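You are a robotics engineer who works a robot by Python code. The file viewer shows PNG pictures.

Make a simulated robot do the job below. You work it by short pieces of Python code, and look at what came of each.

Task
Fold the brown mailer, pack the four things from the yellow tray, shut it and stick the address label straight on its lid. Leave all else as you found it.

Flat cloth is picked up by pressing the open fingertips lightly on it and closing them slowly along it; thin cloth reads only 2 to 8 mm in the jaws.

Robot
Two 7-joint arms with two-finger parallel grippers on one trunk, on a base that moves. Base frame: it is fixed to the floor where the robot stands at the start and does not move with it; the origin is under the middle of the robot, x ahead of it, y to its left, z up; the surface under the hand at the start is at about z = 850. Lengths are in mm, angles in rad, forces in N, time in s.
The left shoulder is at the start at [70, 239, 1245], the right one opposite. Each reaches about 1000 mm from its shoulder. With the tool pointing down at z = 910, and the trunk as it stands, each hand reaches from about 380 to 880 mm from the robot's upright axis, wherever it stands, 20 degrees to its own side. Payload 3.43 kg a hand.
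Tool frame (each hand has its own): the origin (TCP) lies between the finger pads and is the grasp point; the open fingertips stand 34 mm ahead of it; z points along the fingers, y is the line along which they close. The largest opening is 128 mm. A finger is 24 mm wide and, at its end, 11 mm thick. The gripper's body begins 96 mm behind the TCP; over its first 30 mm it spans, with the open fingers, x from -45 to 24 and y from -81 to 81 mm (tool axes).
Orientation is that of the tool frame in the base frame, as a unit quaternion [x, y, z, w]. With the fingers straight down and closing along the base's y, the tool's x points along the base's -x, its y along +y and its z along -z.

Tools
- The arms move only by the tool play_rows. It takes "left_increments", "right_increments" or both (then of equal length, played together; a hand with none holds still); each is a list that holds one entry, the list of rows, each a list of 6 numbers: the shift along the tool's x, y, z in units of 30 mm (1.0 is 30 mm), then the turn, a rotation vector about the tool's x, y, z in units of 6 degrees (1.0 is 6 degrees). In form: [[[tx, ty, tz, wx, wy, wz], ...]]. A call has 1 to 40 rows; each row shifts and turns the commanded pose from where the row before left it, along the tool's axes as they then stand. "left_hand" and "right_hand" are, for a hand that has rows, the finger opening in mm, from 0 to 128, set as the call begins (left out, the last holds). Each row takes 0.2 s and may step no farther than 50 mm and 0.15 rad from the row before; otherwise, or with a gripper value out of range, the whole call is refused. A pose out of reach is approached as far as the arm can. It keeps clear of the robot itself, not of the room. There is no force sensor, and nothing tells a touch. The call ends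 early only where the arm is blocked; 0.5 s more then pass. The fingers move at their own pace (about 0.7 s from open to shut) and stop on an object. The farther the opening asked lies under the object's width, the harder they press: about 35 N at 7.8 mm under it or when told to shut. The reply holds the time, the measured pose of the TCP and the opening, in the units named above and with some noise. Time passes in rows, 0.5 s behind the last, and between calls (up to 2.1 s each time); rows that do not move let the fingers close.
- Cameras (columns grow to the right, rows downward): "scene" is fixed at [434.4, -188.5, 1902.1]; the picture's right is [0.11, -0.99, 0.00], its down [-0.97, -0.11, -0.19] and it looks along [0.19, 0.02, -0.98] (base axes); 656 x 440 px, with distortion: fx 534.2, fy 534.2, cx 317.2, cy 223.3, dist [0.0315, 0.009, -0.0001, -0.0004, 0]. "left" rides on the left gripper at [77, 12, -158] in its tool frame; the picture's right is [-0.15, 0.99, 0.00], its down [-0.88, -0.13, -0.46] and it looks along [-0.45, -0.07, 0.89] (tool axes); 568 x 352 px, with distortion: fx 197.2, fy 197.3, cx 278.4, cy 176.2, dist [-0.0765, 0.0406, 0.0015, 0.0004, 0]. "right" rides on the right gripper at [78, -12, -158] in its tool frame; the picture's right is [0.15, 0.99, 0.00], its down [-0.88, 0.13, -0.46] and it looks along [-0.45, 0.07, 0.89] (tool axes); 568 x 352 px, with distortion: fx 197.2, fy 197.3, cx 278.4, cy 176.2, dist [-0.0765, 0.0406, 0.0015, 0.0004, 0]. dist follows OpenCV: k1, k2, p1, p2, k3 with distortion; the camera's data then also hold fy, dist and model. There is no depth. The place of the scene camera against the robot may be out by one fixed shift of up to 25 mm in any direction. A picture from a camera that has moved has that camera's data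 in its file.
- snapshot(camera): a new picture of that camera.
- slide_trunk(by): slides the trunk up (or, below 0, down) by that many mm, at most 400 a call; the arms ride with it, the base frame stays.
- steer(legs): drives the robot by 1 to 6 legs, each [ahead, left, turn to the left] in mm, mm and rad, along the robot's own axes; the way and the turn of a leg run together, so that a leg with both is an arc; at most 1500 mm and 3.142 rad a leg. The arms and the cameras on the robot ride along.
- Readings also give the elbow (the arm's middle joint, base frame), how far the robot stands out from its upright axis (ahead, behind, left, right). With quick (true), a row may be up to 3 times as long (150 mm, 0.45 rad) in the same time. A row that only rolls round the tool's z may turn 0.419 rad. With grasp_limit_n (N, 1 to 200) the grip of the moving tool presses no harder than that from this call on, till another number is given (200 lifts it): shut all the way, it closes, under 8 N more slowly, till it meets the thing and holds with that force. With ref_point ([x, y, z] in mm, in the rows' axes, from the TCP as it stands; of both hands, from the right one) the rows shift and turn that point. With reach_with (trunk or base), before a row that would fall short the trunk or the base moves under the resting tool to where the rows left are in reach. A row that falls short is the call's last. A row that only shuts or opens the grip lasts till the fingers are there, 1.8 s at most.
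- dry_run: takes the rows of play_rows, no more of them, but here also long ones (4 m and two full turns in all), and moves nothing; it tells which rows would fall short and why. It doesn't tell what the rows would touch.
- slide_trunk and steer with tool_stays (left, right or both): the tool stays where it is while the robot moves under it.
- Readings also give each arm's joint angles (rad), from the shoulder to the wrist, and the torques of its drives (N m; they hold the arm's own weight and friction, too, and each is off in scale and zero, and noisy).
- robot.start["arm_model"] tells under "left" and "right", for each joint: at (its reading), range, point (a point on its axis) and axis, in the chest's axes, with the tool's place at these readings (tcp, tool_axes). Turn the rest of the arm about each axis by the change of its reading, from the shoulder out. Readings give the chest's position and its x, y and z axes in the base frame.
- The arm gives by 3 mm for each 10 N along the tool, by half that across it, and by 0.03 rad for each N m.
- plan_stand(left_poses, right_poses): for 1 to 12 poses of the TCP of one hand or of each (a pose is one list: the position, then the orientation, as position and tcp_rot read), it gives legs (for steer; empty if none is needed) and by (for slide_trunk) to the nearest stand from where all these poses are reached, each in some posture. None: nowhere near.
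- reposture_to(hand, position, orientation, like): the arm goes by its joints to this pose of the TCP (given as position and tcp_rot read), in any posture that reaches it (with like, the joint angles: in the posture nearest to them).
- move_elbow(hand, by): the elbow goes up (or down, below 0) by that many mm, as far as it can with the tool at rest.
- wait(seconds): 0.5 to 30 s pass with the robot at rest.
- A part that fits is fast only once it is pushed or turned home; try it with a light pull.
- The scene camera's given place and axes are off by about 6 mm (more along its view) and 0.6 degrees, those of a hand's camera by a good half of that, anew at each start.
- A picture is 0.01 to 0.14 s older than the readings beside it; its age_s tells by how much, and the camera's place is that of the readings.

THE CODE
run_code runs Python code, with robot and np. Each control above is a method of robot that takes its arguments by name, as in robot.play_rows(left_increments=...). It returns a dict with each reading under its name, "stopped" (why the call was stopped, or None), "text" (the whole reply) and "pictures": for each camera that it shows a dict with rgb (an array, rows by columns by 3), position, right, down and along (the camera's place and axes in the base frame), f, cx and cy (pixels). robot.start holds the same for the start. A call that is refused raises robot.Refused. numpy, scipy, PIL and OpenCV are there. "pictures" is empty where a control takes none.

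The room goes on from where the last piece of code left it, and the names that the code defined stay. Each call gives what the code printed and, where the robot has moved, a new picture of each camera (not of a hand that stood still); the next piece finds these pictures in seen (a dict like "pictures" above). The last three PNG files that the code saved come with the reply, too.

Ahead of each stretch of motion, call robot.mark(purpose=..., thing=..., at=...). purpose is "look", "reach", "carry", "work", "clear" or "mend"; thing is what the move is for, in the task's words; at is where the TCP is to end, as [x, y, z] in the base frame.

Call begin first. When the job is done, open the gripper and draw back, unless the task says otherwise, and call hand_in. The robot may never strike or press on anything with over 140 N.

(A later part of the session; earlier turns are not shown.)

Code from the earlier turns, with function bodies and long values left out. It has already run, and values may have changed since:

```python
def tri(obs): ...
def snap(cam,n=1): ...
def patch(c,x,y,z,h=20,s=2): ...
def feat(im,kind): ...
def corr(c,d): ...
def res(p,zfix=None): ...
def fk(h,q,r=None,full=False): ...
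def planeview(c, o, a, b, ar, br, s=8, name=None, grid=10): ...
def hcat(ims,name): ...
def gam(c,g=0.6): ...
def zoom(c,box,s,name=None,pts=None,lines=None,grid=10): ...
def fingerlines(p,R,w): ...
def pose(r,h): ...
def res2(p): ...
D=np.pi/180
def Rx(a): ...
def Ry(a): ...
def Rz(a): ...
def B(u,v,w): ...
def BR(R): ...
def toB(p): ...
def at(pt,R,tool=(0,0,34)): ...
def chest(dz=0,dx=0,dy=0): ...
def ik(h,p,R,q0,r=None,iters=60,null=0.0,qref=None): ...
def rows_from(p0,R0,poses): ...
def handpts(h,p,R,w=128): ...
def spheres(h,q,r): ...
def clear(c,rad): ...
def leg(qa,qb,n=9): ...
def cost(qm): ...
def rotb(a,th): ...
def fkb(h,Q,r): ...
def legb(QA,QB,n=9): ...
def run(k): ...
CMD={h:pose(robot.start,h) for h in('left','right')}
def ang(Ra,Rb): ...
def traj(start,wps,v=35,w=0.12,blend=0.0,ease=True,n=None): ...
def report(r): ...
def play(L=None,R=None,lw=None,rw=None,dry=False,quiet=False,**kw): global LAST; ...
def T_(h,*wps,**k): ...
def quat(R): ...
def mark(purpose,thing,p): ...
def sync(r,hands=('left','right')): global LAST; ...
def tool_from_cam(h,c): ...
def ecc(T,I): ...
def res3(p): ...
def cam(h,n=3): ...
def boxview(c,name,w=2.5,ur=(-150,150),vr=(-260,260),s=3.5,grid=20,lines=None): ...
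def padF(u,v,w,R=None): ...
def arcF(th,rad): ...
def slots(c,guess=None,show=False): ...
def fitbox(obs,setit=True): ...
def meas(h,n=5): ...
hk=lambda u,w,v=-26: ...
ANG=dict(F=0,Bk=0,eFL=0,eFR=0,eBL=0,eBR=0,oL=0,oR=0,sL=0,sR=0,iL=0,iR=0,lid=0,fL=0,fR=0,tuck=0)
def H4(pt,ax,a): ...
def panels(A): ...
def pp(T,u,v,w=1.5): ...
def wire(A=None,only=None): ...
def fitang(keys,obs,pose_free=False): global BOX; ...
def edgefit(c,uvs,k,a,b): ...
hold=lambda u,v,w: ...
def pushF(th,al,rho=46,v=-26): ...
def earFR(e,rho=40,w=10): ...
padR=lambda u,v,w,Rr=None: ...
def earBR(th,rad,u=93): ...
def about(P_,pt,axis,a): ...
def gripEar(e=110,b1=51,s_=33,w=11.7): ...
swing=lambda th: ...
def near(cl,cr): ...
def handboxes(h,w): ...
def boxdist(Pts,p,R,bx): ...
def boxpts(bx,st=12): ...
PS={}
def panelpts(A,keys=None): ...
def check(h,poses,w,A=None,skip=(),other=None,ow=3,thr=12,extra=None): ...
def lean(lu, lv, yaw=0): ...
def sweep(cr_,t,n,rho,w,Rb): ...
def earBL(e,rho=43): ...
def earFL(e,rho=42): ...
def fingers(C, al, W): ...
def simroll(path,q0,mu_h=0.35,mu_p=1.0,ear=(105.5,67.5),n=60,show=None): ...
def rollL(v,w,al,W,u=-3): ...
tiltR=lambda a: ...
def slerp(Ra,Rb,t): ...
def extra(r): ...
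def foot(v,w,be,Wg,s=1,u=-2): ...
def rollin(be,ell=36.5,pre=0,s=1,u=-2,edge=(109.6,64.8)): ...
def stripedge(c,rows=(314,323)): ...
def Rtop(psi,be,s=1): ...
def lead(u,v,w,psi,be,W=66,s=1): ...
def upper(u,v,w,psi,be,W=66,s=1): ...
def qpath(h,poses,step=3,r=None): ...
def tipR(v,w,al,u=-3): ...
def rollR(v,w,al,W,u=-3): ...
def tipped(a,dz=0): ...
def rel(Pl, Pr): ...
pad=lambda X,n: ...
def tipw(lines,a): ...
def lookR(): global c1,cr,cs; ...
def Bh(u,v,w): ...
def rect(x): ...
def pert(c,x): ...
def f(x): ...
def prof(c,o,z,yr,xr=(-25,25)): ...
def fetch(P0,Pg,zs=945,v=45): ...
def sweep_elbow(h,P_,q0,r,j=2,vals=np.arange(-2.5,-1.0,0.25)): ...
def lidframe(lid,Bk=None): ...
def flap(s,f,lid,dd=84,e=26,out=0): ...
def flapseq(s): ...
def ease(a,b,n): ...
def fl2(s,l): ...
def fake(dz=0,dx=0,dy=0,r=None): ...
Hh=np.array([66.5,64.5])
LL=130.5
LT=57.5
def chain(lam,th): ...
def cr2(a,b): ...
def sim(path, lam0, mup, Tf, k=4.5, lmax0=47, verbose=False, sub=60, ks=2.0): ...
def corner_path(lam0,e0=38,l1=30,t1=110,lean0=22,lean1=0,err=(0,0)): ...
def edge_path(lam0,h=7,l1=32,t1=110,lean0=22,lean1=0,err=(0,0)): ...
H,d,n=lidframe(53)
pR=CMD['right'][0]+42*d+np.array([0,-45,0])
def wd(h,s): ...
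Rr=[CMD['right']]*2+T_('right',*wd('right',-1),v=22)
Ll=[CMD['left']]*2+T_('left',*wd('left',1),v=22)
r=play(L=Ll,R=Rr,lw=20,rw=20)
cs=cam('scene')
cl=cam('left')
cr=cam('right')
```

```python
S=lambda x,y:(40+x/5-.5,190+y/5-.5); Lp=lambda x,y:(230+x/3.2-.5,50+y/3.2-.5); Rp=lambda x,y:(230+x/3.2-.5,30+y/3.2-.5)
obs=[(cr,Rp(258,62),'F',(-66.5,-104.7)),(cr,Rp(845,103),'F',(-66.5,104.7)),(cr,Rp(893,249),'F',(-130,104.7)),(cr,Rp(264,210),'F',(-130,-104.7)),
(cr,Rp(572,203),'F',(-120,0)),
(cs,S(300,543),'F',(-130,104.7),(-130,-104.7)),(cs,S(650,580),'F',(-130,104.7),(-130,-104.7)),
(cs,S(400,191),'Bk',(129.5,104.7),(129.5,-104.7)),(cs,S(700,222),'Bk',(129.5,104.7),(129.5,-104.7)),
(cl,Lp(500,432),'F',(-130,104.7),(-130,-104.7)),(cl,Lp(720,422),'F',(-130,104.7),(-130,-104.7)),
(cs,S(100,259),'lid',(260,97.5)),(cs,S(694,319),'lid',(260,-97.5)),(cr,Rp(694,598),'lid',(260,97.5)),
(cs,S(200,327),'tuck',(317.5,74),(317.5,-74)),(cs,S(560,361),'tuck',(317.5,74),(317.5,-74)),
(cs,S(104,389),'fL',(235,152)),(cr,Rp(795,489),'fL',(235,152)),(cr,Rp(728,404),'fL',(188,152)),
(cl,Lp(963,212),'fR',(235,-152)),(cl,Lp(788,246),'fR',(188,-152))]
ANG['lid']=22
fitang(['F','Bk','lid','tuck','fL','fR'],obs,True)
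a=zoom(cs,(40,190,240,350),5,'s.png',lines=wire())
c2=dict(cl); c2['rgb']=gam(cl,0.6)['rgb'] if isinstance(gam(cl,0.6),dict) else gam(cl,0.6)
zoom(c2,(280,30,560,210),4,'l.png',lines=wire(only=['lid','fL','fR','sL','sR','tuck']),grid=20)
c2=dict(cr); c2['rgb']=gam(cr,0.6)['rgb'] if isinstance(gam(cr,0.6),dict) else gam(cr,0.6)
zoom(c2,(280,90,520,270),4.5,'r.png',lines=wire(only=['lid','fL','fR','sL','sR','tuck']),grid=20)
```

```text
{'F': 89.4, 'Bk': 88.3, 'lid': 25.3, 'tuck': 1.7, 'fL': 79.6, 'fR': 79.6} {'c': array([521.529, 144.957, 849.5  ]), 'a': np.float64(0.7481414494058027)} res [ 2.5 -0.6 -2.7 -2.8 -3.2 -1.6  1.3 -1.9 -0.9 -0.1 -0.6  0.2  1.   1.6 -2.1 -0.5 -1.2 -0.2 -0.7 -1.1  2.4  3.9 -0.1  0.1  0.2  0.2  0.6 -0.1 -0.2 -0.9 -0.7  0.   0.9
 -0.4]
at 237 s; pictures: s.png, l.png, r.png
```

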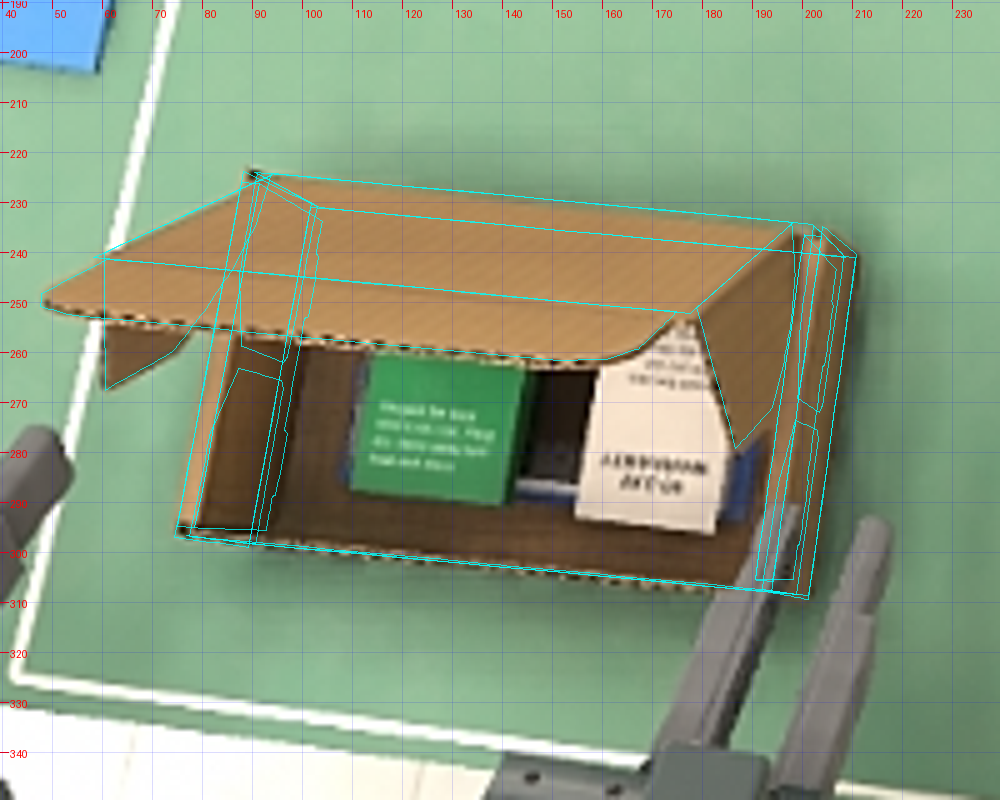

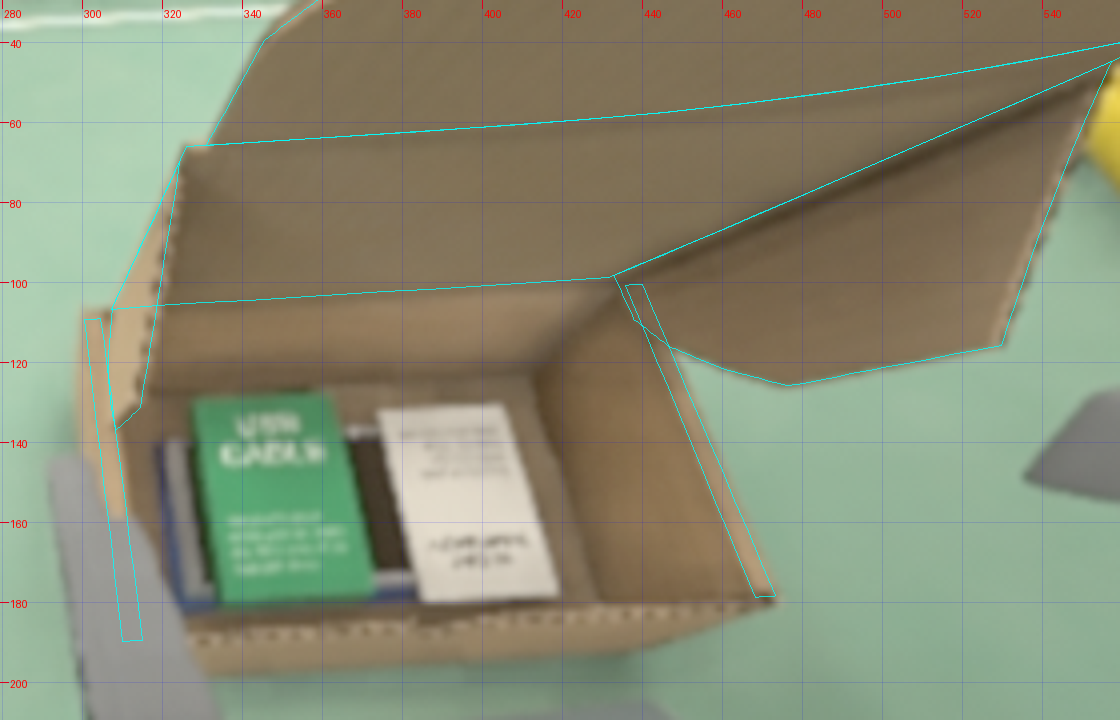

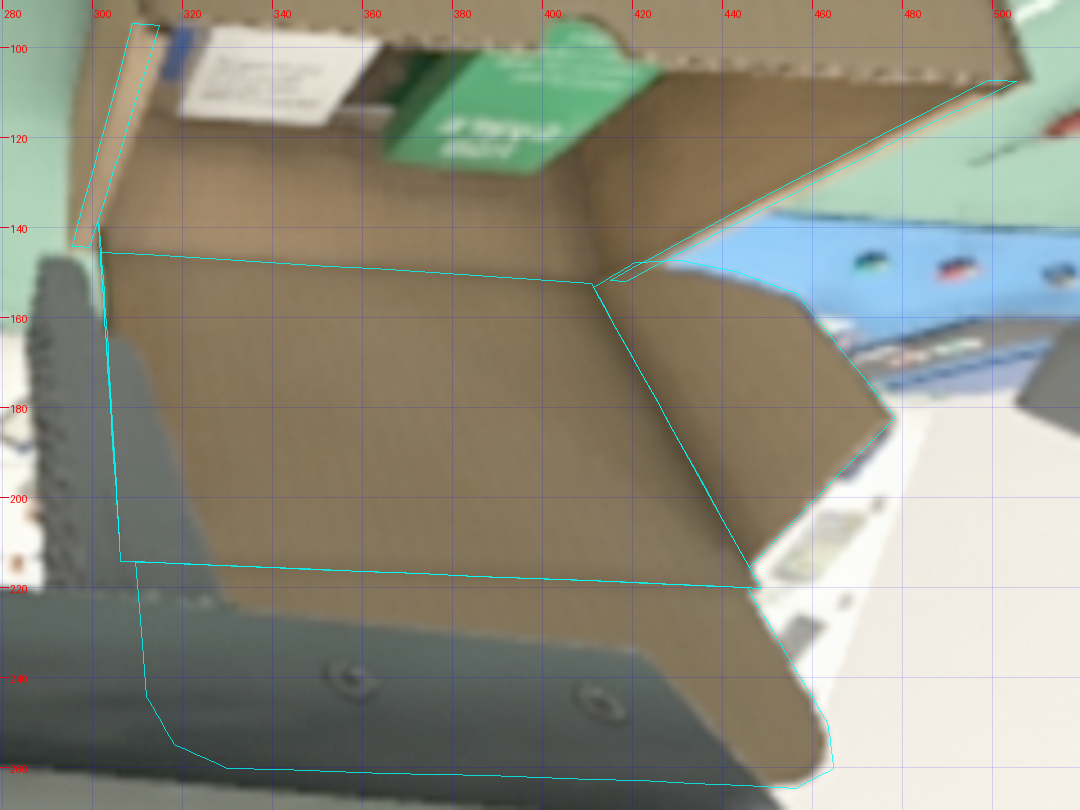

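```python
from scipy.optimize import brentq
Hh=np.array([68.4,64.5])
def hand2(lam,th,h,W,gap=0.0,ax=0.0):
    """front pad corner P and lean-back al so that the flap's edge is h above the corner and the rear pad corner is gap above the lid"""
    C,t,nt=chain(lam,th); nl=np.array([np.sin(lam*D),np.cos(lam*D)])
    def PP(al):
        up=np.array([np.sin(al*D),np.cos(al*D)]); nb=np.array([np.cos(al*D),-np.sin(al*D)])
        if h>=0: E=C+LT*t; return E-h*up-(1.5*abs(nt@nb)+ax)*nb,nb
        return C+(LT+h)*t+1.5*nt-ax*nb,nb
    f=lambda al:(PP(al)[0]+W*PP(al)[1]-Hh)@nl-1.5-gap
    al=brentq(f,lam-80,lam+20); return PP(al)[0],al
def sim2(path,lam0,mup,Tf,W,k=4.5,sub=40,ks=2.0,th0=1.5,lmax=50):
    lam=lam0; th=th0; tmax=0; ft={}; out=[]; mode='edge'
    for i in range(len(path)-1):
        for s in np.linspace(0,1,sub,endpoint=False):
            P=path[i][0]*(1-s)+path[i+1][0]*s; al=(path[i][1]*(1-s)+path[i+1][1]*s)*D
            up=np.array([np.sin(al),np.cos(al)]); nb=np.array([np.cos(al),-np.sin(al)])
            for it in range(8):
                C,t,nt=chain(lam,th); dl=(C-Hh)/LL; nl=np.array([np.sin(lam*D),np.cos(lam*D)]); Ft=[];Fl=[]
                E=C+LT*t; h=(E-P)@up; g=(E-P)@nb-1.5*abs(nt@nb)
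                if h>0:
                    ft.pop('c',None)
                    if g<0:
                        N=-g*ks; h0=ft.get('e',h); T=np.clip((h-h0)*ks,-mup*N,mup*N); ft['e']=h-T/ks; Ft.append((E,N*nb-T*up))
                    else: ft.pop('e',None)
                else:
                    ft.pop('e',None); e=(P-C)@t; g=(P-C)@nt-1.5
                    if g<0 and e>0:
                        N=-g*ks; e0=ft.get('c',e); T=np.clip((e-e0)*ks,-mup*N,mup*N); ft['c']=e-T/ks; Ft.append((C+e*t,-N*nt+T*t))
                    else: ft.pop('c',None)
                Q=P+W*nb; e=(Q-Hh)@dl; g=(Q-Hh)@nl-1.5
                if g<0:
                    N=-g*ks; e0=ft.get('r',e); T=np.clip((e-e0)*ks,-mup*N,mup*N); ft['r']=e-T/ks; Fl.append((Hh+e*dl,-N*nl+T*dl))
                else: ft.pop('r',None)
                Tt=sum(cr2(p-C,F) for p,F in Ft)-k*(th-max(0,0.55*(tmax-12)))+k*th0
                Tl=sum(cr2(p-Hh,F) for p,F in Ft+Fl)+10-1.05*k*((90-lam)-max(0,0.55*(lmax-12)))
                Tfe=Tf*(0.3+0.7*min(1,(66-lam)/35))
                lam-=np.sign(Tl)*max(0,abs(Tl)-Tfe)/(ks*200**2*D)*0.4; th+=Tt/(ks*58**2*D)*0.4
                tmax=max(tmax,th); lmax=max(lmax,90-lam)
        z=np.zeros(2); F=sum((F for p,F in Ft),z); F2=sum((F for p,F in Fl),z); out.append((lam,th,h,E[0],E[1],F[0],F[1],F2[0],F2[1]))
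    return np.array(out)
W=80
def edge2(lam0=44,h=12,err=(0,0),gap=0):
    path=[hand2(66,1.5,35,W,8,16),hand2(55,1.5,22,W,0,11),hand2(lam0,1.5,h,W,0,7),hand2(lam0,1.5,h,W,0,-1.5)]
    for th in (8,16,25,35,45,55,65,75,85,95,103,110):
        f=th/110; path.append(hand2(lam0+(34.5-lam0)*f**3,th,h,W,gap*min(1,th/25),-2))
    for lam,th,hh in ((31,112,4),(28,113,-3),(24,112,-12),(20,109,-21)): path.append(hand2(lam,th,hh,W,-1,-2))
    return [(p+np.array(err),a) for p,a in path]
pa=edge2(); o=sim2(pa,66,1.0,100,W)
for (p,a),x in zip(pa[1:],o): print(p.round(1),round(a,1),'|',x.round(1))
for mup in(0.6,1.0,1.6):
  for Tf in (40,200):
    for err in((0,0),(3,0),(-3,0),(0,3),(0,-3),(-3,3),(3,-3)):
        o=sim2(edge2(err=err),66,mup,Tf,W,sub=20); j=np.argmin(abs(o[:,4]-66))
        print(mup,Tf,err,'minth',o[:,1].min().round(0),'end',o[-1,:5].round(0),'u at entry',o[j,3].round(1),'Fmax',np.hypot(o[:,5],o[:,6]).max().round(1),np.hypot(o[:,7],o[:,8]).max().round(1))
```

```text
[-62.6 206.1] 34.8 | [ 55.8   1.5  23.9 -38.5 219.1   0.    0.   -1.5  -0.8]
[-80.4 187.7] 32.3 | [ 44.8   1.5  14.  -66.  195.9   0.    0.   -0.1  -3. ]
[-73.4 183.3] 33.5 | [ 44.4   1.3  13.5 -66.8 195.1   1.5  -1.4   0.   -2.1]
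[-76.2 177.6] 29.1 | [ 44.3   6.9  13.8 -70.8 190.5   2.5  -2.5   0.   -1.4]
[-79.4 170.3] 23.5 | [ 44.1  14.4  14.  -75.2 183.9   2.7  -2.6   0.   -0.9]
[-81.8 161.5] 17.4 | [ 44.1  23.4  14.  -79.1 175.7   2.9  -2.4   0.   -1.1]
[-83.1 151.2] 10.8 | [ 44.   33.5  14.1 -82.1 165.6   3.   -2.2   0.   -1.4]
[-83.  140.3] 4.4 | [ 43.7  43.6  14.2 -83.4 154.8   3.1  -2.    0.   -1.7]
[-81.5 129.1] -1.6 | [ 43.3  53.6  14.2 -83.2 143.6   3.1  -1.8   0.1  -2.1]
[-78.5 117.7] -6.9 | [ 42.6  63.7  14.3 -81.3 132.1   3.2  -1.6   0.1  -2.3]
[-74.  106.4] -11.3 | [ 41.6  73.8  14.4 -77.8 120.6   3.3  -1.5   0.2  -2.6]
[-68.3  95.5] -14.5 | [ 40.4  83.8  14.4 -72.8 109.5   3.4  -1.4   0.2  -2.8]
[-61.4  85.1] -16.4 | [ 38.8  93.9  14.5 -66.2  99.1   3.5  -1.5   0.3  -2.9]
[-55.2  77.5] -17.0 | [ 37.3 101.9  14.6 -60.1  91.5   3.7  -1.6   0.4  -2.9]
[-49.4  71.5] -16.8 | [ 35.7 109.   14.7 -54.1  85.6   3.9  -1.7   0.5  -2.9]
[-50.9  71.2] -13.7 | [ 34.9 108.3  13.5 -55.1  84.1   4.6   0.7   0.6 -10.7]
[-51.1  72. ] -10.7 | [ 34.9 108.5  12.5 -54.8  84.    5.2   2.7   1.9 -17.3]
[-51.9  72.4] -7.8 | [ 34.8 108.2  11.7 -55.2  83.8   5.5   4.    1.7 -24. ]
[-54.4  72.9] -5.7 | [ 34.2 106.1  10.7 -57.4  83.3   6.2   5.9  -1.8 -28.5]
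0.6 40 (0, 0) minth -36.0 end [ 31. -36. 112. -66. 185.] u at entry -81.1 Fmax 4.8 20.8
0.6 40 (3, 0) minth 1.0 end [ 36. 109.  13. -54.  86.] u at entry -54.4 Fmax 7.7 26.1
0.6 40 (-3, 0) minth -40.0 end [ 28. -40. 107. -68. 180.] u at entry -84.3 Fmax 3.6 19.0
0.6 40 (0, 3) minth -34.0 end [ 32. -34. 111. -65. 187.] u at entry -78.5 Fmax 3.2 17.3
0.6 40 (0, -3) minth 1.0 end [ 25. 109.  -7. -56.  63.] u at entry -55.9 Fmax 8.1 24.0
0.6 40 (-3, 3) minth -36.0 end [ 30. -36. 107. -68. 183.] u at entry -82.3 Fmax 3.5 16.9
0.6 40 (3, -3) minth 1.0 end [ 30. 112.   4. -53.  74.] u at entry -52.9 Fmax 11.7 24.6
0.6 200 (0, 0) minth -34.0 end [ 32. -34. 114. -66. 186.] u at entry -81.6 Fmax 3.9 22.6
0.6 200 (3, 0) minth 1.0 end [ 40. 105.  24. -56.  96.] u at entry -56.1 Fmax 9.0 32.6
0.6 200 (-3, 0) minth -37.0 end [ 30. -37. 109. -68. 182.] u at entry -83.1 Fmax 3.6 21.5
0.6 200 (0, 3) minth -31.0 end [ 33. -31. 113. -65. 188.] u at entry -77.1 Fmax 3.3 19.6
0.6 200 (0, -3) minth 1.0 end [ 30. 108.   5. -56.  74.] u at entry -56.1 Fmax 7.7 27.8
0.6 200 (-3, 3) minth -33.0 end [ 31. -33. 109. -68. 184.] u at entry -80.0 Fmax 3.3 19.4
0.6 200 (3, -3) minth 1.0 end [ 35. 109.  14. -54.  84.] u at entry -54.3 Fmax 11.4 29.9
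1.0 40 (0, 0) minth 1.0 end [ 34. 106.  10. -57.  83.] u at entry -57.3 Fmax 8.8 28.0
1.0 40 (3, 0) minth 1.0 end [ 36. 108.  14. -55.  86.] u at entry -54.5 Fmax 8.2 27.5
1.0 40 (-3, 0) minth -41.0 end [ 28. -41. 106. -68. 179.] u at entry -84.3 Fmax 5.6 19.5
1.0 40 (0, 3) minth -36.0 end [ 31. -36. 110. -65. 185.] u at entry -78.5 Fmax 5.5 17.2
1.0 40 (0, -3) minth 1.0 end [ 32. 107.   9. -57.  78.] u at entry -57.1 Fmax 9.2 30.1
1.0 40 (-3, 3) minth -38.0 end [ 29. -38. 106. -68. 181.] u at entry -82.3 Fmax 5.7 16.7
1.0 40 (3, -3) minth 1.0 end [ 34. 110.  11. -54.  81.] u at entry -54.1 Fmax 11.7 28.8
1.0 200 (0, 0) minth 1.0 end [ 35. 105.  13. -58.  86.] u at entry -57.6 Fmax 8.4 31.1
1.0 200 (3, 0) minth 1.0 end [ 38. 107.  18. -55.  91.] u at entry -55.1 Fmax 8.0 31.6
1.0 200 (-3, 0) minth -39.0 end [ 29. -39. 108. -68. 180.] u at entry -83.4 Fmax 5.8 21.8
1.0 200 (0, 3) minth -33.0 end [ 32. -33. 112. -66. 187.] u at entry -77.4 Fmax 5.4 20.0
1.0 200 (0, -3) minth 1.0 end [ 33. 107.  10. -57.  80.] u at entry -57.1 Fmax 8.4 31.6
1.0 200 (-3, 3) minth -35.0 end [ 30. -35. 108. -68. 183.] u at entry -80.0 Fmax 5.7 19.6
1.0 200 (3, -3) minth 1.0 end [ 35. 109.  14. -54.  84.] u at entry -54.4 Fmax 11.4 31.5
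1.6 40 (0, 0) minth 1.0 end [ 34. 106.  10. -57.  83.] u at entry -57.3 Fmax 8.8 28.5
1.6 40 (3, 0) minth 1.0 end [ 35. 109.  12. -54.  85.] u at entry -54.3 Fmax 8.0 26.6
1.6 40 (-3, 0) minth -47.0 end [ 25. -47. 102. -68. 174.] u at entry -85.6 Fmax 13.6 13.7
1.6 40 (0, 3) minth -36.0 end [ 31. -36. 110. -65. 185.] u at entry -78.5 Fmax 5.5 20.4
1.6 40 (0, -3) minth 1.0 end [ 32. 107.   9. -57.  78.] u at entry -57.1 Fmax 9.2 31.2
1.6 40 (-3, 3) minth -38.0 end [ 29. -38. 106. -68. 181.] u at entry -82.3 Fmax 5.9 19.3
1.6 40 (3, -3) minth 1.0 end [ 34. 110.  11. -54.  81.] u at entry -54.1 Fmax 11.7 29.4
1.6 200 (0, 0) minth 1.0 end [ 35. 106.  12. -57.  84.] u at entry -57.3 Fmax 8.0 30.1
1.6 200 (3, 0) minth 1.0 end [ 36. 109.  14. -54.  86.] u at entry -54.3 Fmax 7.2 28.2
1.6 200 (-3, 0) minth -41.0 end [ 27. -41. 106. -68. 178.] u at entry -84.0 Fmax 9.0 22.2
1.6 200 (0, 3) minth -34.0 end [ 32. -34. 111. -66. 187.] u at entry -77.4 Fmax 5.8 24.2
1.6 200 (0, -3) minth 1.0 end [ 33. 107.  10. -57.  80.] u at entry -57.1 Fmax 8.4 33.0
1.6 200 (-3, 3) minth -35.0 end [ 30. -35. 108. -68. 183.] u at entry -80.0 Fmax 5.7 24.0
1.6 200 (3, -3) minth 1.0 end [ 34. 109.  13. -54.  82.] u at entry -54.1 Fmax 11.4 31.1
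at 237 s; pictures: none, as the robot has not moved
```

```python
def sim3(path,mup,Tf,W,k=4.5,sub=30,ks=2.0,th0=1.5,lmax=50,lam0=66,muc=0.35):
    lam=lam0; th=th0; tmax=0; ft={}; out=[]; side=-1
    def fr(nm,s_,N,mu):
        s0=ft.get(nm,s_); T=np.clip((s_-s0)*ks,-mu*N,mu*N); ft[nm]=s_-T/ks; return T
    for i in range(len(path)-1):
        for s in np.linspace(0,1,sub,endpoint=False):
            P=path[i][0]*(1-s)+path[i+1][0]*s; al=(path[i][1]*(1-s)+path[i+1][1]*s)*D
            nb=np.array([np.cos(al),-np.sin(al)])
            for it in range(10):
                C,t,nt=chain(lam,th); dl=(C-Hh)/LL; nl=np.array([np.sin(lam*D),np.cos(lam*D)]); Ft=[];Fl=[];Fw=[]
                E=C+LT*t
                for nm,Q,mu in(('pad',P,mup),('hard',P-11*nb,0.35)):
                    e=(Q-C)@t; g=(Q-C)@nt-1.5
                    if g<0 and 0<e<LT: N=-g*ks; Ft.append((C+e*t,-N*nt+fr(nm,e,N,mu)*t))
                    else: ft.pop(nm,None)
                if E[1]>65.5: side=1 if E[0]>-66.5 else -1
                Q=np.array([-68,65.]); e=(Q-C)@t; g=-(Q-C)@nt-1.5
                if side<0 and g<0 and 0<e<LT: N=-g*ks*3; Fw.append((C+e*t,N*nt+fr('w',e,N,muc)*t))
                else: ft.pop('w',None)
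                g=E[0]-1.5+65
                if side>0 and E[1]<65.5 and g<0: N=-g*ks*3; Fw.append((E,np.array([N,-fr('wi',E[1],N,muc)])))
                else: ft.pop('wi',None)
                Q=P+W*nb; e=(Q-Hh)@dl; g=(Q-Hh)@nl-1.5
                if g<0 and 0<e<LL: N=-g*ks; Fl.append((Hh+e*dl,-N*nl+fr('r',e,N,mup)*dl))
                else: ft.pop('r',None)
                Tt=sum(cr2(p-C,F) for p,F in Ft+Fw)-k*(th-max(0,0.55*(tmax-12)))+k*th0
                Tl=sum(cr2(p-Hh,F) for p,F in Ft+Fl+Fw)+15-1.05*k*((90-lam)-max(0,0.55*(lmax-12)))
                Tfe=Tf*(0.4+0.6*min(1,(66-lam)/35))
                lam-=np.sign(Tl)*max(0,abs(Tl)-Tfe)/(ks*200**2*D)*0.25; th+=Tt/(ks*58**2*D)*0.25
                tmax=max(tmax,th); lmax=max(lmax,90-lam)
        z=np.zeros(2); F=sum((F for p,F in Ft),z); F2=sum((F for p,F in Fl),z); out.append((lam,th,(P-C)@t,E[0],E[1],F[0],F[1],F2[0],F2[1]))
    return np.array(out)
def cpose(lam,th,e,al,pen=0):
    C,t,nt=chain(lam,th); x=(lam-th-al)*D
    if x>0: nb=np.array([np.cos(al*D),-np.sin(al*D)]); return C+e*t+(1.5-pen)*nt+11*nb*min(1,x/0.15),al
    return C+e*t+(1.5-pen)*nt,al
KEY=[(72,0,42,-8,0),(66,2,42,-10,0),(50,9,42,-15,0),(35,13,43,-20,0),(20,17,44,-26,0),(8,22,44,-32,0),(4,38,41,-36,1),(6,60,38,-37,2),(10,76,37,-34,2.5),(18,87,37,-29,2.5),(26,93,37,-24,2.5),(30,101,37,-20,2.5),(30,111,37,-17,2.5),(25,111,37,-14,2.5),(19,108,37,-12,2.5)]
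def path3(err=(0,0),K=None): return [(p+np.array(err),a) for p,a in (cpose(*k_) for k_ in (K or KEY))]
pa=path3(); o=sim3(pa,1.0,100,70)
for (p,a),x in zip(pa[1:],o): print(p.round(1),round(a,1),'|',x.round(1))
for mup in(0.5,1.0):
  for Tf in (40,200):
    for err in((0,0),(3,3),(-3,-3),(-3,3),(3,-3)):
        o=sim3(path3(err=err),mup,Tf,70,sub=15)
        print(mup,Tf,err,'low',o[7,:3].round(0),'top',o[-3,:5].round(0),'end',o[-1,:5].round(0),'Fmax',np.hypot(o[:,5],o[:,6]).max().round(1),np.hypot(o[:,7],o[:,8]).max().round(1))
```

```text
[  9.1 224. ] -10 | [ 66.    1.5  39.   -9.4 235.6   0.    0.    0.    0. ]
[-35.6 196. ] -15 | [ 53.7  20.7  36.  -57.1 201.   -0.9  -0.7   0.    0. ]
[-67.5 160.6] -20 | [ 41.4  33.5  38.1 -86.4 158.7  -0.6  -1.5   0.    0. ]
[-88.2 117.8] -26 | [ 29.9  46.6  44.  -99.8 113.1   0.2  -1.9   0.    0. ]
[-94.6  79.3] -32 | [  18.4   52.1   46.3 -103.2   73.7    0.3   -2.4    0.     0. ]
[-94.   52.6] -36 | [   9.    52.7   46.  -102.1   45.3    1.    -2.3    0.     0. ]
[-83.3  47.1] -37 | [  9.1  67.   44.3 -91.   36.4   4.7   0.1   0.    0. ]
[-74.3  53. ] -34 | [ 13.2  81.3  44.6 -80.1  41.    5.    0.3   0.    0. ]
[-68.   69.9] -29 | [ 21.1  90.4  44.6 -73.7  57.6   5.3   0.2   0.    0. ]
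[-62.4  87.3] -24 | [ 29.1  95.5  44.7 -68.7  75.3   5.4  -0.2   0.    0. ]
[-55.7  94.4] -20 | [ 33.5 101.9  45.  -61.6  83.    5.3  -0.7   0.    0. ]
[-49.4  93. ] -17 | [ 34.  109.9  45.5 -53.8  81.8   5.4  -1.1   0.    0. ]
[-51.5  82.7] -14 | [ 29.7 110.4  46.6 -54.3  72.5   4.9  -2.8   0.    0. ]
[-54.6  70. ] -12 | [ 22.9 108.1  45.  -56.7  58.    5.3   0.9   0.9  -8.6]
0.5 40 (0, 0) low [16. 85. 51.] top [ 28. 108.  33. -57.  69.] end [ 21. 108.  41. -57.  54.] Fmax 25.2 3.2
0.5 40 (3, 3) low [18. 89. 53.] top [ 32. 112.  38. -52.  77.] end [ 26. 112.  48. -53.  64.] Fmax 7.1 5.5
0.5 40 (-3, -3) low [13. 79. 48.] top [ 23.  94.  24. -70.  61.] end [ 14.  88.  27. -74.  41.] Fmax 22.2 4.1
0.5 40 (-3, 3) low [15. 79. 48.] top [ 24.  95.  21. -70.  63.] end [ 15.  87.  23. -75.  43.] Fmax 20.0 3.2
0.5 40 (3, -3) low [15. 86. 51.] top [ 30. 114.  40. -51.  73.] end [ 23. 112.  48. -53.  58.] Fmax 9.5 11.2
0.5 200 (0, 0) low [14. 82. 47.] top [ 15.  61.  -1. -97.  58.] end [  5.  57.  -0. -97.  31.] Fmax 16.0 2.8
0.5 200 (3, 3) low [16. 87. 47.] top [ 26. 108.  24. -57.  64.] end [ 25. 112.  46. -53.  63.] Fmax 14.3 4.5
0.5 200 (-3, -3) low [12. 77. 45.] top [  12.   43.   -5. -108.   61.] end [   3.   45.   -0. -105.   34.] Fmax 27.9 0.7
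0.5 200 (-3, 3) low [14. 77. 45.] top [  14.   41.   -5. -109.   70.] end [   6.   45.   -1. -106.   41.] Fmax 5.7 2.2
0.5 200 (3, -3) low [14. 85. 47.] top [ 24.  97.  26. -68.  64.] end [ 17.  94.  32. -69.  46.] Fmax 61.8 7.5
1.0 40 (0, 0) low [15. 84. 49.] top [ 36. 110.  50. -53.  86.] end [ 25. 109.  48. -56.  62.] Fmax 5.4 12.2
1.0 40 (3, 3) low [16. 87. 48.] top [ 37. 112.  49. -50.  88.] end [ 26. 112.  49. -53.  65.] Fmax 6.4 6.2
1.0 40 (-3, -3) low [15. 82. 52.] top [ 34. 107.  49. -56.  83.] end [ 23. 105.  47. -60.  58.] Fmax 6.5 16.1
1.0 40 (-3, 3) low [17. 82. 52.] top [ 36. 106.  48. -57.  87.] end [ 25. 105.  47. -60.  63.] Fmax 5.3 9.9
1.0 40 (3, -3) low [13. 83. 45.] top [ 34. 114.  47. -50.  80.] end [ 22. 112.  46. -53.  57.] Fmax 9.7 9.5
1.0 200 (0, 0) low [17. 86. 54.] top [ 33. 109.  44. -54.  81.] end [ 23. 108.  45. -57.  59.] Fmax 6.6 8.1
1.0 200 (3, 3) low [20. 91. 55.] top [ 37. 112.  49. -50.  88.] end [ 27. 112.  51. -53.  67.] Fmax 6.0 9.2
1.0 200 (-3, -3) low [15. 82. 52.] top [ 30. 106.  40. -59.  74.] end [ 20. 104.  40. -60.  51.] Fmax 6.5 8.0
1.0 200 (-3, 3) low [18. 83. 53.] top [ 32. 104.  39. -60.  79.] end [ 22. 103.  41. -61.  57.] Fmax 6.7 6.3
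1.0 200 (3, -3) low [16. 87. 53.] top [ 35. 114.  51. -49.  84.] end [ 25. 112.  51. -53.  61.] Fmax 10.1 15.1
at 237 s; pictures: none, as the robot has not moved
```

```python
KEY=[(72,0,40,-8,0),(66,2,40,-10,0),(52,14,38,-15,0),(38,22,37,-20,0),(24,29,36,-26,0),(13,36,35,-31,0),(7,48,33,-33,1),(8,66,32,-33,2),(13,81,32,-30,2.5),(20,88,32,-26,2.5),(27,94,32,-22,2.5),(30,102,32,-19,2.5),(30,112,32,-17,2.5),(25,112,32,-14,2.5),(18,108,32,-12,2.5)]
pa=path3(); o=sim3(pa,1.0,100,70,sub=100)
for (p,a),x in zip(pa[1:],o): print(p.round(1),round(a,1),'|',x.round(1))
for mup,Tf,sub in((0.8,20,120),(1.3,20,120),(1.0,200,30),(1.0,200,120)):
    for err in((3,3),(-3,-3),(-3,3),(3,-3)):
        o=sim3(path3(err=err),mup,Tf,70,sub=sub)
        print(mup,Tf,sub,err,'low',o[7,:3].round(0),'top',o[-3,:5].round(0),'end',o[-1,:5].round(0),'Fmax',np.hypot(o[:,5],o[:,6]).max().round(1),np.hypot(o[:,7],o[:,8]).max().round(1))
```

```text
[ 10.  222.2] -10 | [ 66.    1.6  37.   -9.6 235.6  -0.1  -0.    0.    0. ]
[-30.3 194.8] -15 | [ 51.8  11.6  31.5 -56.3 204.1  -0.9  -0.5   0.    0. ]
[-59.3 160.2] -20 | [ 37.7  18.8  28.1 -89.3 162.8  -0.9  -1.2   0.    0. ]
[-76.9 120.8] -26 | [  24.    27.    25.7 -108.2  114.6   -0.4   -1.8    0.     0. ]
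[-82.8  86.8] -31 | [  12.7   32.5   24.4 -113.    73.6    1.    -2.1    0.     0. ]
[-86.4  59.1] -33 | [   2.4   29.5   26.5 -113.2   43.8    0.3   -2.     0.     0. ]
[-77.4  55.3] -33 | [   3.4   47.8   23.  -102.9   32.     7.7   -1.6    0.     0. ]
[-69.8  63.8] -30 | [  9.   69.6  23.1 -88.8  34.9   8.4  -0.4   0.    0. ]
[-65.3  79.1] -26 | [ 16.3  79.3  23.6 -82.9  49.8   8.4  -1.1   0.    0. ]
[-59.5  93.9] -22 | [ 23.4  87.1  23.9 -76.9  64.9   8.5  -1.8   0.    0. ]
[-53.6  99. ] -19 | [ 26.7  97.   24.6 -67.6  69.    8.8  -2.3   0.    0. ]
[-48.1  97.9] -17 | [ 27.  109.   25.6 -55.9  66.8   9.4  -2.6   0.    0. ]
[-50.5  87.6] -14 | [ 22.5 109.4  26.5 -55.3  57.    9.   -3.6   0.    0. ]
[-54.7  72.8] -12 | [ 15.5 105.4  26.3 -57.5  41.8   8.5  -2.7   0.    0. ]
0.8 20 120 (3, 3) low [ 3. 36.  6.] top [  17.   21.  -11. -113.  100.] end [   4.   22.  -11. -117.   56.] Fmax 8.8 0.0
0.8 20 120 (-3, -3) low [ 9. 70. 28.] top [ 27. 106.  30. -59.  68.] end [ 16. 101.  30. -62.  43.] Fmax 8.1 0.0
0.8 20 120 (-3, 3) low [ 2. 25. 11.] top [  14.   16.   -7. -115.   95.] end [   4.   17.   -4. -118.   62.] Fmax 5.3 0.0
0.8 20 120 (3, -3) low [ 8. 73. 22.] top [ 26. 117.  26. -48.  63.] end [ 13. 112.  26. -50.  38.] Fmax 11.3 0.0
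1.3 20 120 (3, 3) low [ 9. 70. 19.] top [ 27. 113.  23. -52.  66.] end [ 15. 111.  23. -52.  41.] Fmax 11.9 0.0
1.3 20 120 (-3, -3) low [10. 71. 29.] top [ 28. 106.  30. -59.  69.] end [ 16. 101.  30. -62.  43.] Fmax 7.9 0.0
1.3 20 120 (-3, 3) low [ 2. 25. 11.] top [  14.   17.   -7. -115.   95.] end [   4.   18.   -4. -118.   61.] Fmax 5.7 0.0
1.3 20 120 (3, -3) low [ 8. 72. 21.] top [ 25. 117.  25. -48.  63.] end [ 13. 112.  25. -50.  37.] Fmax 11.4 0.0
1.0 200 30 (3, 3) low [15. 85. 32.] top [ 32. 112.  34. -52.  78.] end [ 21. 111.  35. -54.  54.] Fmax 8.1 0.0
1.0 200 30 (-3, -3) low [13. 78. 37.] top [ 31. 106.  38. -58.  77.] end [ 20. 103.  39. -61.  52.] Fmax 6.5 4.2
1.0 200 30 (-3, 3) low [17. 81. 41.] top [ 35. 105.  41. -58.  86.] end [ 24. 103.  43. -61.  62.] Fmax 6.0 2.8
1.0 200 30 (3, -3) low [10. 78. 27.] top [ 28. 116.  30. -49.  67.] end [ 16. 112.  31. -51.  44.] Fmax 11.1 0.0
1.0 200 120 (3, 3) low [11. 78. 24.] top [ 29. 113.  26. -51.  70.] end [ 17. 111.  28. -53.  46.] Fmax 10.2 0.0
1.0 200 120 (-3, -3) low [ 4. 48. 17.] top [   4.   23.  -17. -116.   55.] end [   3.   27.   -4. -114.   47.] Fmax 8.8 0.0
1.0 200 120 (-3, 3) low [10. 63. 23.] top [ 28. 101.  26. -63.  71.] end [ 17. 100.  27. -64.  46.] Fmax 9.1 0.0
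1.0 200 120 (3, -3) low [ 8. 72. 22.] top [ 26. 117.  26. -48.  64.] end [ 14. 112.  27. -50.  39.] Fmax 11.9 0.0
at 237 s; pictures: none, as the robot has not moved
```

```python
VP=15.; WT=70.
def rp(P,al,v=None):
    return at(B(P[0],VP if v is None else v,P[1]),BR(lean(al,0,90)),(0,WT/2,34))
Rstop=BR(lean(0,55,180))
Lw=[at(B(10,165,125),slerp(CMD['left'][1],Rstop,0.3)),at(B(85,150,105),slerp(CMD['left'][1],Rstop,0.75)),at(B(100,70,62),Rstop),at(B(96,8,34),Rstop)+(25,),at(B(83,0,30),Rstop)+(12,)]
Ll=T_('left',*Lw,v=42,w=0.14,blend=0.8)
R0=rp(*cpose(73,0,47,-8))
Rw=[at(B(-15,-170,175),slerp(CMD['right'][1],R0[1],0.3)),at(B(50,-135,228),slerp(CMD['right'][1],R0[1],0.68)),R0]
K1=[(66,2,47,-10),(59,6,47,-12.5),(52,10,47,-15),(38,17,47,-20),(24,24,47,-26),(14,30,46,-31)]
Rw2=[rp(*cpose(*k_))+(s_,) for k_,s_ in zip(K1,(18,14,18,24,24,20))]
Ra=T_('right',*Rw,v=42,w=0.14,blend=0.8); Rr=T_('right',*(Rw+Rw2),v=42,w=0.14,blend=0.6)
print(len(Ll),len(Ra),len(Rr))
check('left',Ll,20,thr=10); check('right',Ra,WT,thr=15,other=Ll[-1],ow=20)
A2=dict(ANG); A2.update(lid=78,tuck=30,fL=88,fR=88); check('right',Rr[-1:],WT,A=A2,other=Ll[-1],ow=20)
rr=play(L=Ll,R=Rr,dry=True)
qpath('right',Rr,3); qpath('left',Ll,3)
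print([toB(p+R_[:,2]*34).round(0).tolist() for p,R_ in Rr])
```

```text
15 15 25
clear<10: {'lump/lid': (-3.7, 14), 'lump/fL': (-4.0, 14), 'tip+/Bk': (1.1, 14), 'tip+/lid': (1.1, 14), 'tip-/Bk': (1.9, 14), 'fin+/Bk': (1.1, 14), 'fin+/lid': (1.1, 14), 'fin-/Bk': (1.1, 14), 'fin-/lid': (1.1, 14), 'fin-/eBL': (5.5, 14), 'fin-/oL': (6.0, 14), 'fin-/sL': (6.2, 14), 'fin-/iL': (6.2, 14), 'fin-/fL': (2.1, 14), 'house/lid': (9.4, 14), 'house/fL': (9.4, 14)}
clear<15: {'tip+/fR': (9.3, 0), 'tip+/tuck': (6.2, 10)}
clear<12: {'tip+/tuck': (1.6, 0)}
25 rows: every row is in reach
0 [ 1.24  0.85 -2.09  2.46  0.03 -1.52  1.95] 0.0 [ 327. -318. 1280.]
3 [ 1.56  0.98 -2.19  2.43  0.32 -1.15  1.49] 0.0 [ 305. -355. 1370.]
6 [ 1.86  0.88 -2.31  2.29  0.77 -0.9   0.97] 0.0 [ 331. -329. 1454.]
9 [ 2.05  0.63 -2.43  2.08  1.28 -0.72  0.39] 0.0 [ 375. -249. 1537.]
12 [ 2.03  0.3  -2.34  1.86  1.7  -0.82 -0.1 ] 0.0 [ 428. -119. 1558.]
15 [ 2.05  0.22 -2.36  1.96  1.59 -0.8   0.03] 0.0 [ 431.  -85. 1568.]
18 [ 2.04  0.17 -2.41  2.14  1.24 -0.8   0.44] 0.0 [ 437.  -67. 1562.]
21 [ 1.87  0.13 -2.43  2.28  0.82 -1.06  0.84] 0.0 [ 462.  -46. 1494.]
24 [ 1.71  0.07 -2.48  2.3   0.6  -1.27  1.  ] 0.0 [ 473.  -26. 1428.]
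0 [ 1.43  0.26 -2.25  2.32 -2.83  1.69  2.41] 0.0 [ 459.  553. 1315.]
3 [ 1.56  0.58 -2.26  2.19 -2.83  0.92  2.27] 0.0 [ 418.  678. 1371.]
6 [ 1.65  0.57 -2.4   1.8  -2.58  0.09  2.14] 0.0 [ 419.  678. 1398.]
9 [ 1.51  0.3  -2.53  1.3  -2.5  -0.55  2.29] 0.0 [ 458.  573. 1340.]
12 [ 1.42  0.18 -2.5   1.18 -2.48 -0.55  2.32] 0.0 [ 461.  524. 1304.]
14 [ 1.41  0.18 -2.48  1.21 -2.47 -0.51  2.29] 0.0 [ 461.  523. 1299.]
[[-42.0, -141.0, 134.0], [-35.0, -148.0, 145.0], [-27.0, -156.0, 156.0], [-20.0, -165.0, 168.0], [-10.0, -167.0, 179.0], [3.0, -160.0, 190.0], [16.0, -152.0, 200.0], [30.0, -145.0, 211.0], [43.0, -138.0, 222.0], [51.0, -118.0, 229.0], [55.0, -82.0, 232.0], [58.0, -45.0, 236.0], [61.0, -9.0, 239.0], [57.0, 13.0, 239.0], [43.0, 15.0, 235.0], [30.0, 15.0, 230.0], [18.0, 15.0, 224.0], [4.0, 15.0, 215.0], [-11.0, 15.0, 202.0], [-27.0, 15.0, 186.0], [-40.0, 15.0, 169.0], [-51.0, 15.0, 149.0], [-58.0, 15.0, 131.0], [-62.0, 15.0, 114.0], [-63.0, 15.0, 109.0]]
at 237 s; pictures: scene
```

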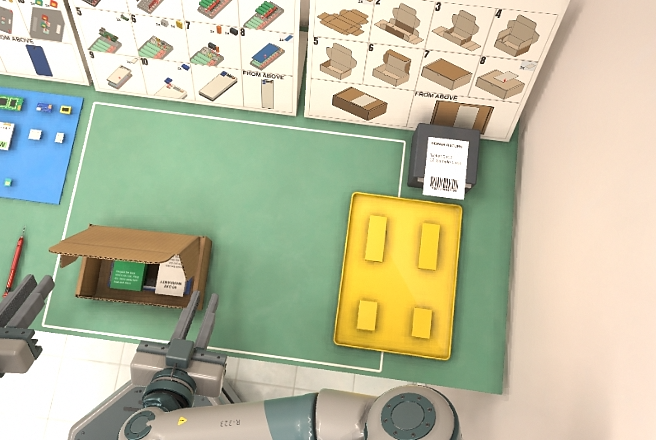

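```python
VP=20.
Lw=[at(B(10,168,125),slerp(CMD['left'][1],Rstop,0.3)),at(B(85,155,105),slerp(CMD['left'][1],Rstop,0.75)),at(B(100,80,62),Rstop),at(B(96,20,34),Rstop)+(25,),at(B(83,12,30),Rstop)+(12,)]
R0=rp(*cpose(75,0,47,-8),v=VP-10)
Rw=[at(B(-15,-178,170),slerp(CMD['right'][1],R0[1],0.28)),at(B(62,-135,228),slerp(CMD['right'][1],R0[1],0.72)),R0]
Rw2=[rp(*cpose(*k_))+(s_,) for k_,s_ in zip(K1,(20,14,18,24,24,20))]
Ra=T_('right',*Rw,v=42,w=0.14,blend=0.8); Rr=T_('right',*(Rw+Rw2),v=42,w=0.14,blend=0.6)
Ll=T_('left',*Lw,v=42,w=0.14,blend=0.8,n=20)
check('left',Ll,20,thr=8); check('right',Ra,WT,thr=15,other=Ll[-1],ow=20)
for i in (12,15,18,21,len(Rr)-1): check('right',[Rr[i]],WT,skip=list(PS),other=Ll[min(i,len(Ll)-1)],ow=20)
rr=robot.dry_run(left_increments=[rows_from(*CMD['left'],pad(Ll,len(Rr)))],right_increments=[rows_from(*CMD['right'],Rr)]); print(rr['text'])
if 'every row' in rr['text']:
    mark('work','lid and its tuck flap',Rr[-1][0])
    r=play(L=Ll,R=Rr,rw=WT)
    ANG.update(lid=76,tuck=28,fL=88,fR=88)
    cs=cam('scene'); cl=cam('left'); cr=cam('right')
    zoom(cs,(40,190,240,350),5,'s.png',lines=wire())
    zoom(cl,(0,0,568,352),2,'l.png',lines=wire(),grid=50)
    zoom(cr,(0,0,568,352),2,'r.png',lines=wire(),grid=50)
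```

```text
clear<8: {'tip+/Bk': (1.1, 19), 'tip+/lid': (1.1, 19), 'fin+/Bk': (1.1, 19), 'fin+/lid': (1.1, 19), 'fin-/Bk': (1.1, 19), 'fin-/lid': (1.1, 19), 'fin-/eBL': (1.1, 19), 'tip-/Bk': (1.9, 19), 'fin-/oL': (1.5, 19), 'fin-/sL': (5.5, 19), 'fin-/iL': (5.5, 19), 'fin-/fL': (2.1, 19), 'lump/lid': (6.9, 19), 'lump/fL': (6.4, 19)}
clear<15: {'tip+/fR': (9.1, 0)}
clear<12: {}
clear<12: {}
clear<12: {}
clear<12: {}
clear<12: {}
every row is in reach
L tcp [606.7 189.  899.5] tipB [86.  15.2 30.4] err [2.7 3.1 0.5] [ 0.2 -0.2  0.3] w 19.9 q [ 1.44  0.19 -2.52  1.24 -2.39 -0.53  2.22] elb [ 462.  528. 1304.] tq [30.9 -3.6  6.   5.2 -1.8 -2.6 -0.4]
R tcp [429.3 160.8 990. ] tipB [-73.9  16.9 111.7] err [-11.   -3.1   2.8] [-0.1 -1.2 -0.2] w 69.5 q [ 1.52  0.23 -2.25  2.34  0.58 -1.52  0.78] elb [ 469.  -87. 1349.] tq [23.6  4.6  6.7 -5.4 -2.2 -0.3 -0.2]
t 243.1 chest [-20.9, 225.3, 1392.5] stopped None
at 243 s; pictures: scene, right, left, s.png, l.png, r.png
```

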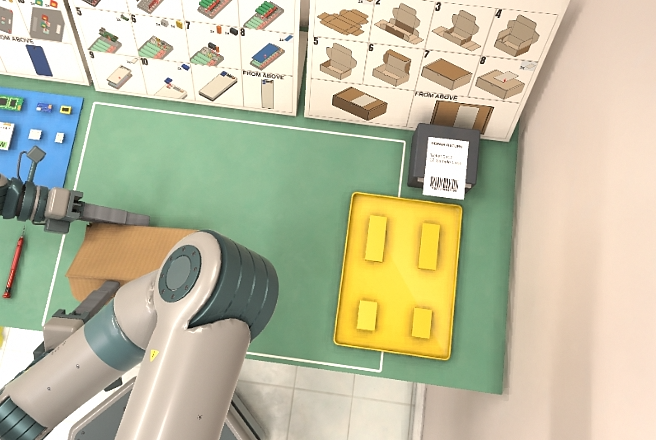

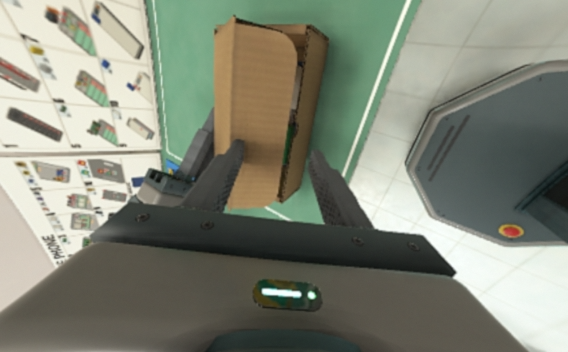

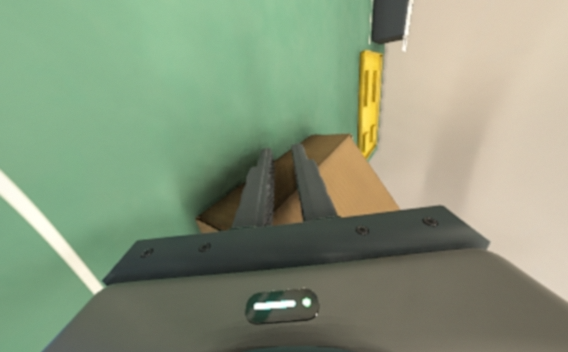

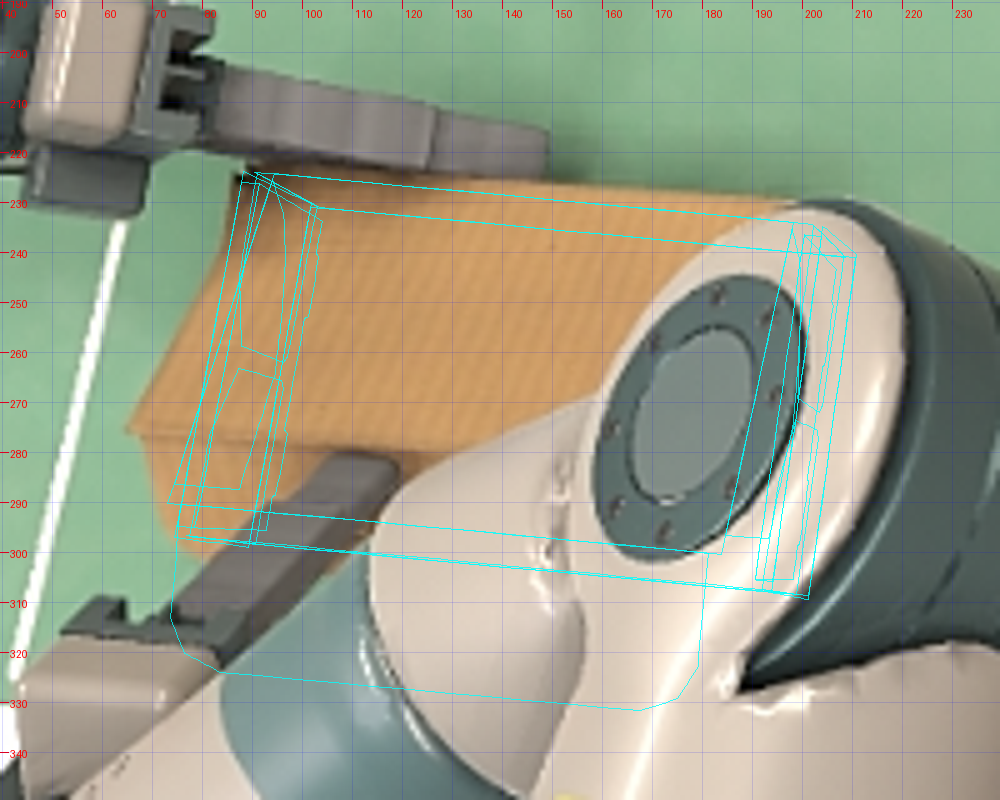

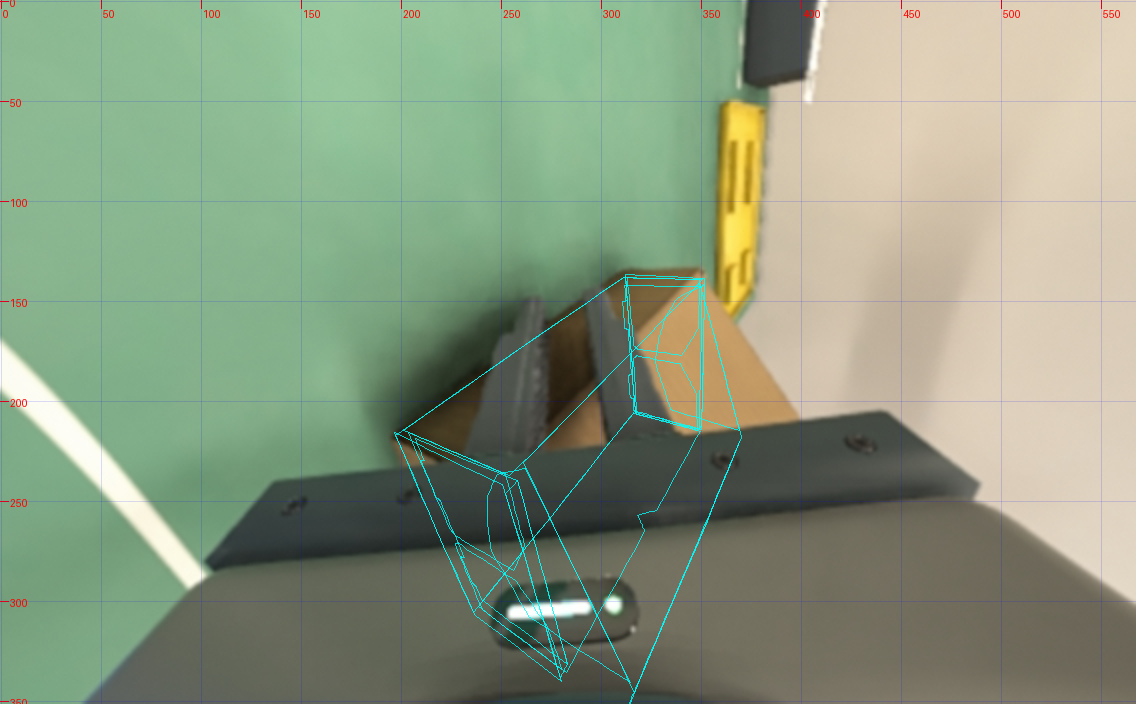

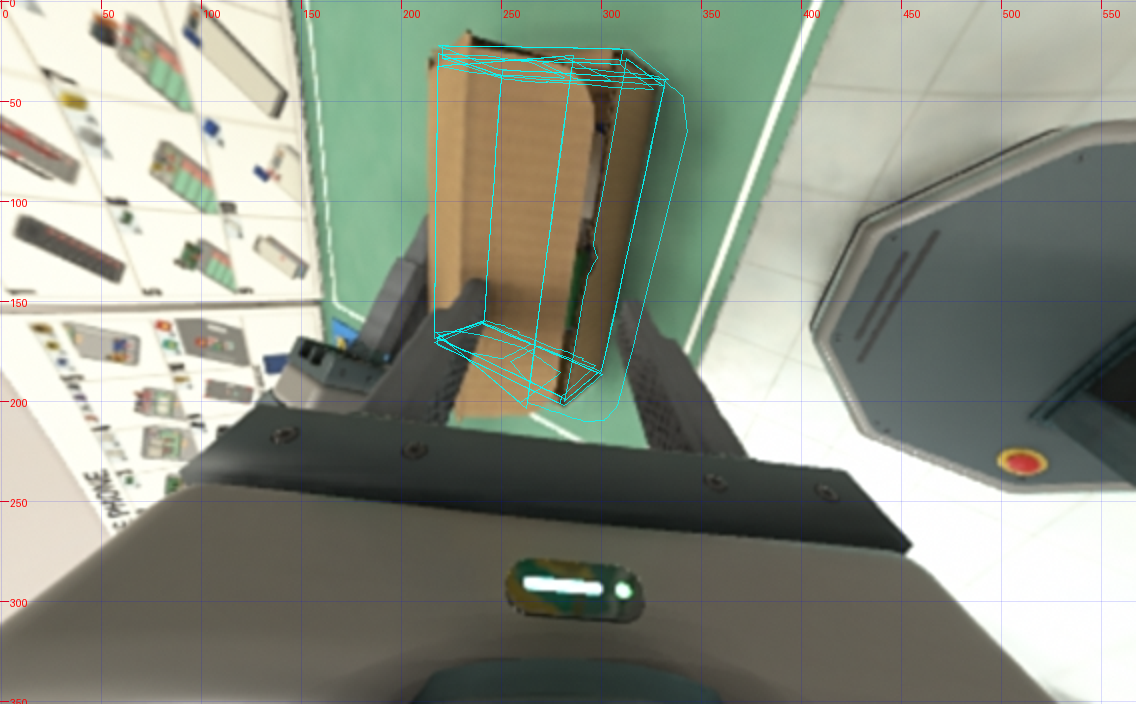

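```python
cr=cam('right',5); cs=cam('scene',4); cl=cam('left',4)
zoom(gam(cr,0.8),(195,0,345,110),7.5,'r1.png',grid=10)
zoom(gam(cr,0.8),(195,110,345,230),7.5,'r2.png',grid=10)
zoom(gam(cl,0.8),(185,120,415,245),5,'l.png',grid=10)
for h in ('left','right'):
    p,R_=meas(h); print(h,p.round(1),(p-CMD[h][0]).round(1))
```

```text
left [607.8 188.8 899. ] [ 3.8  2.9 -0. ]
right [428.8 162.9 991.3] [-11.6  -1.    4.1]
at 243 s; pictures: r1.png, r2.png, l.png
```

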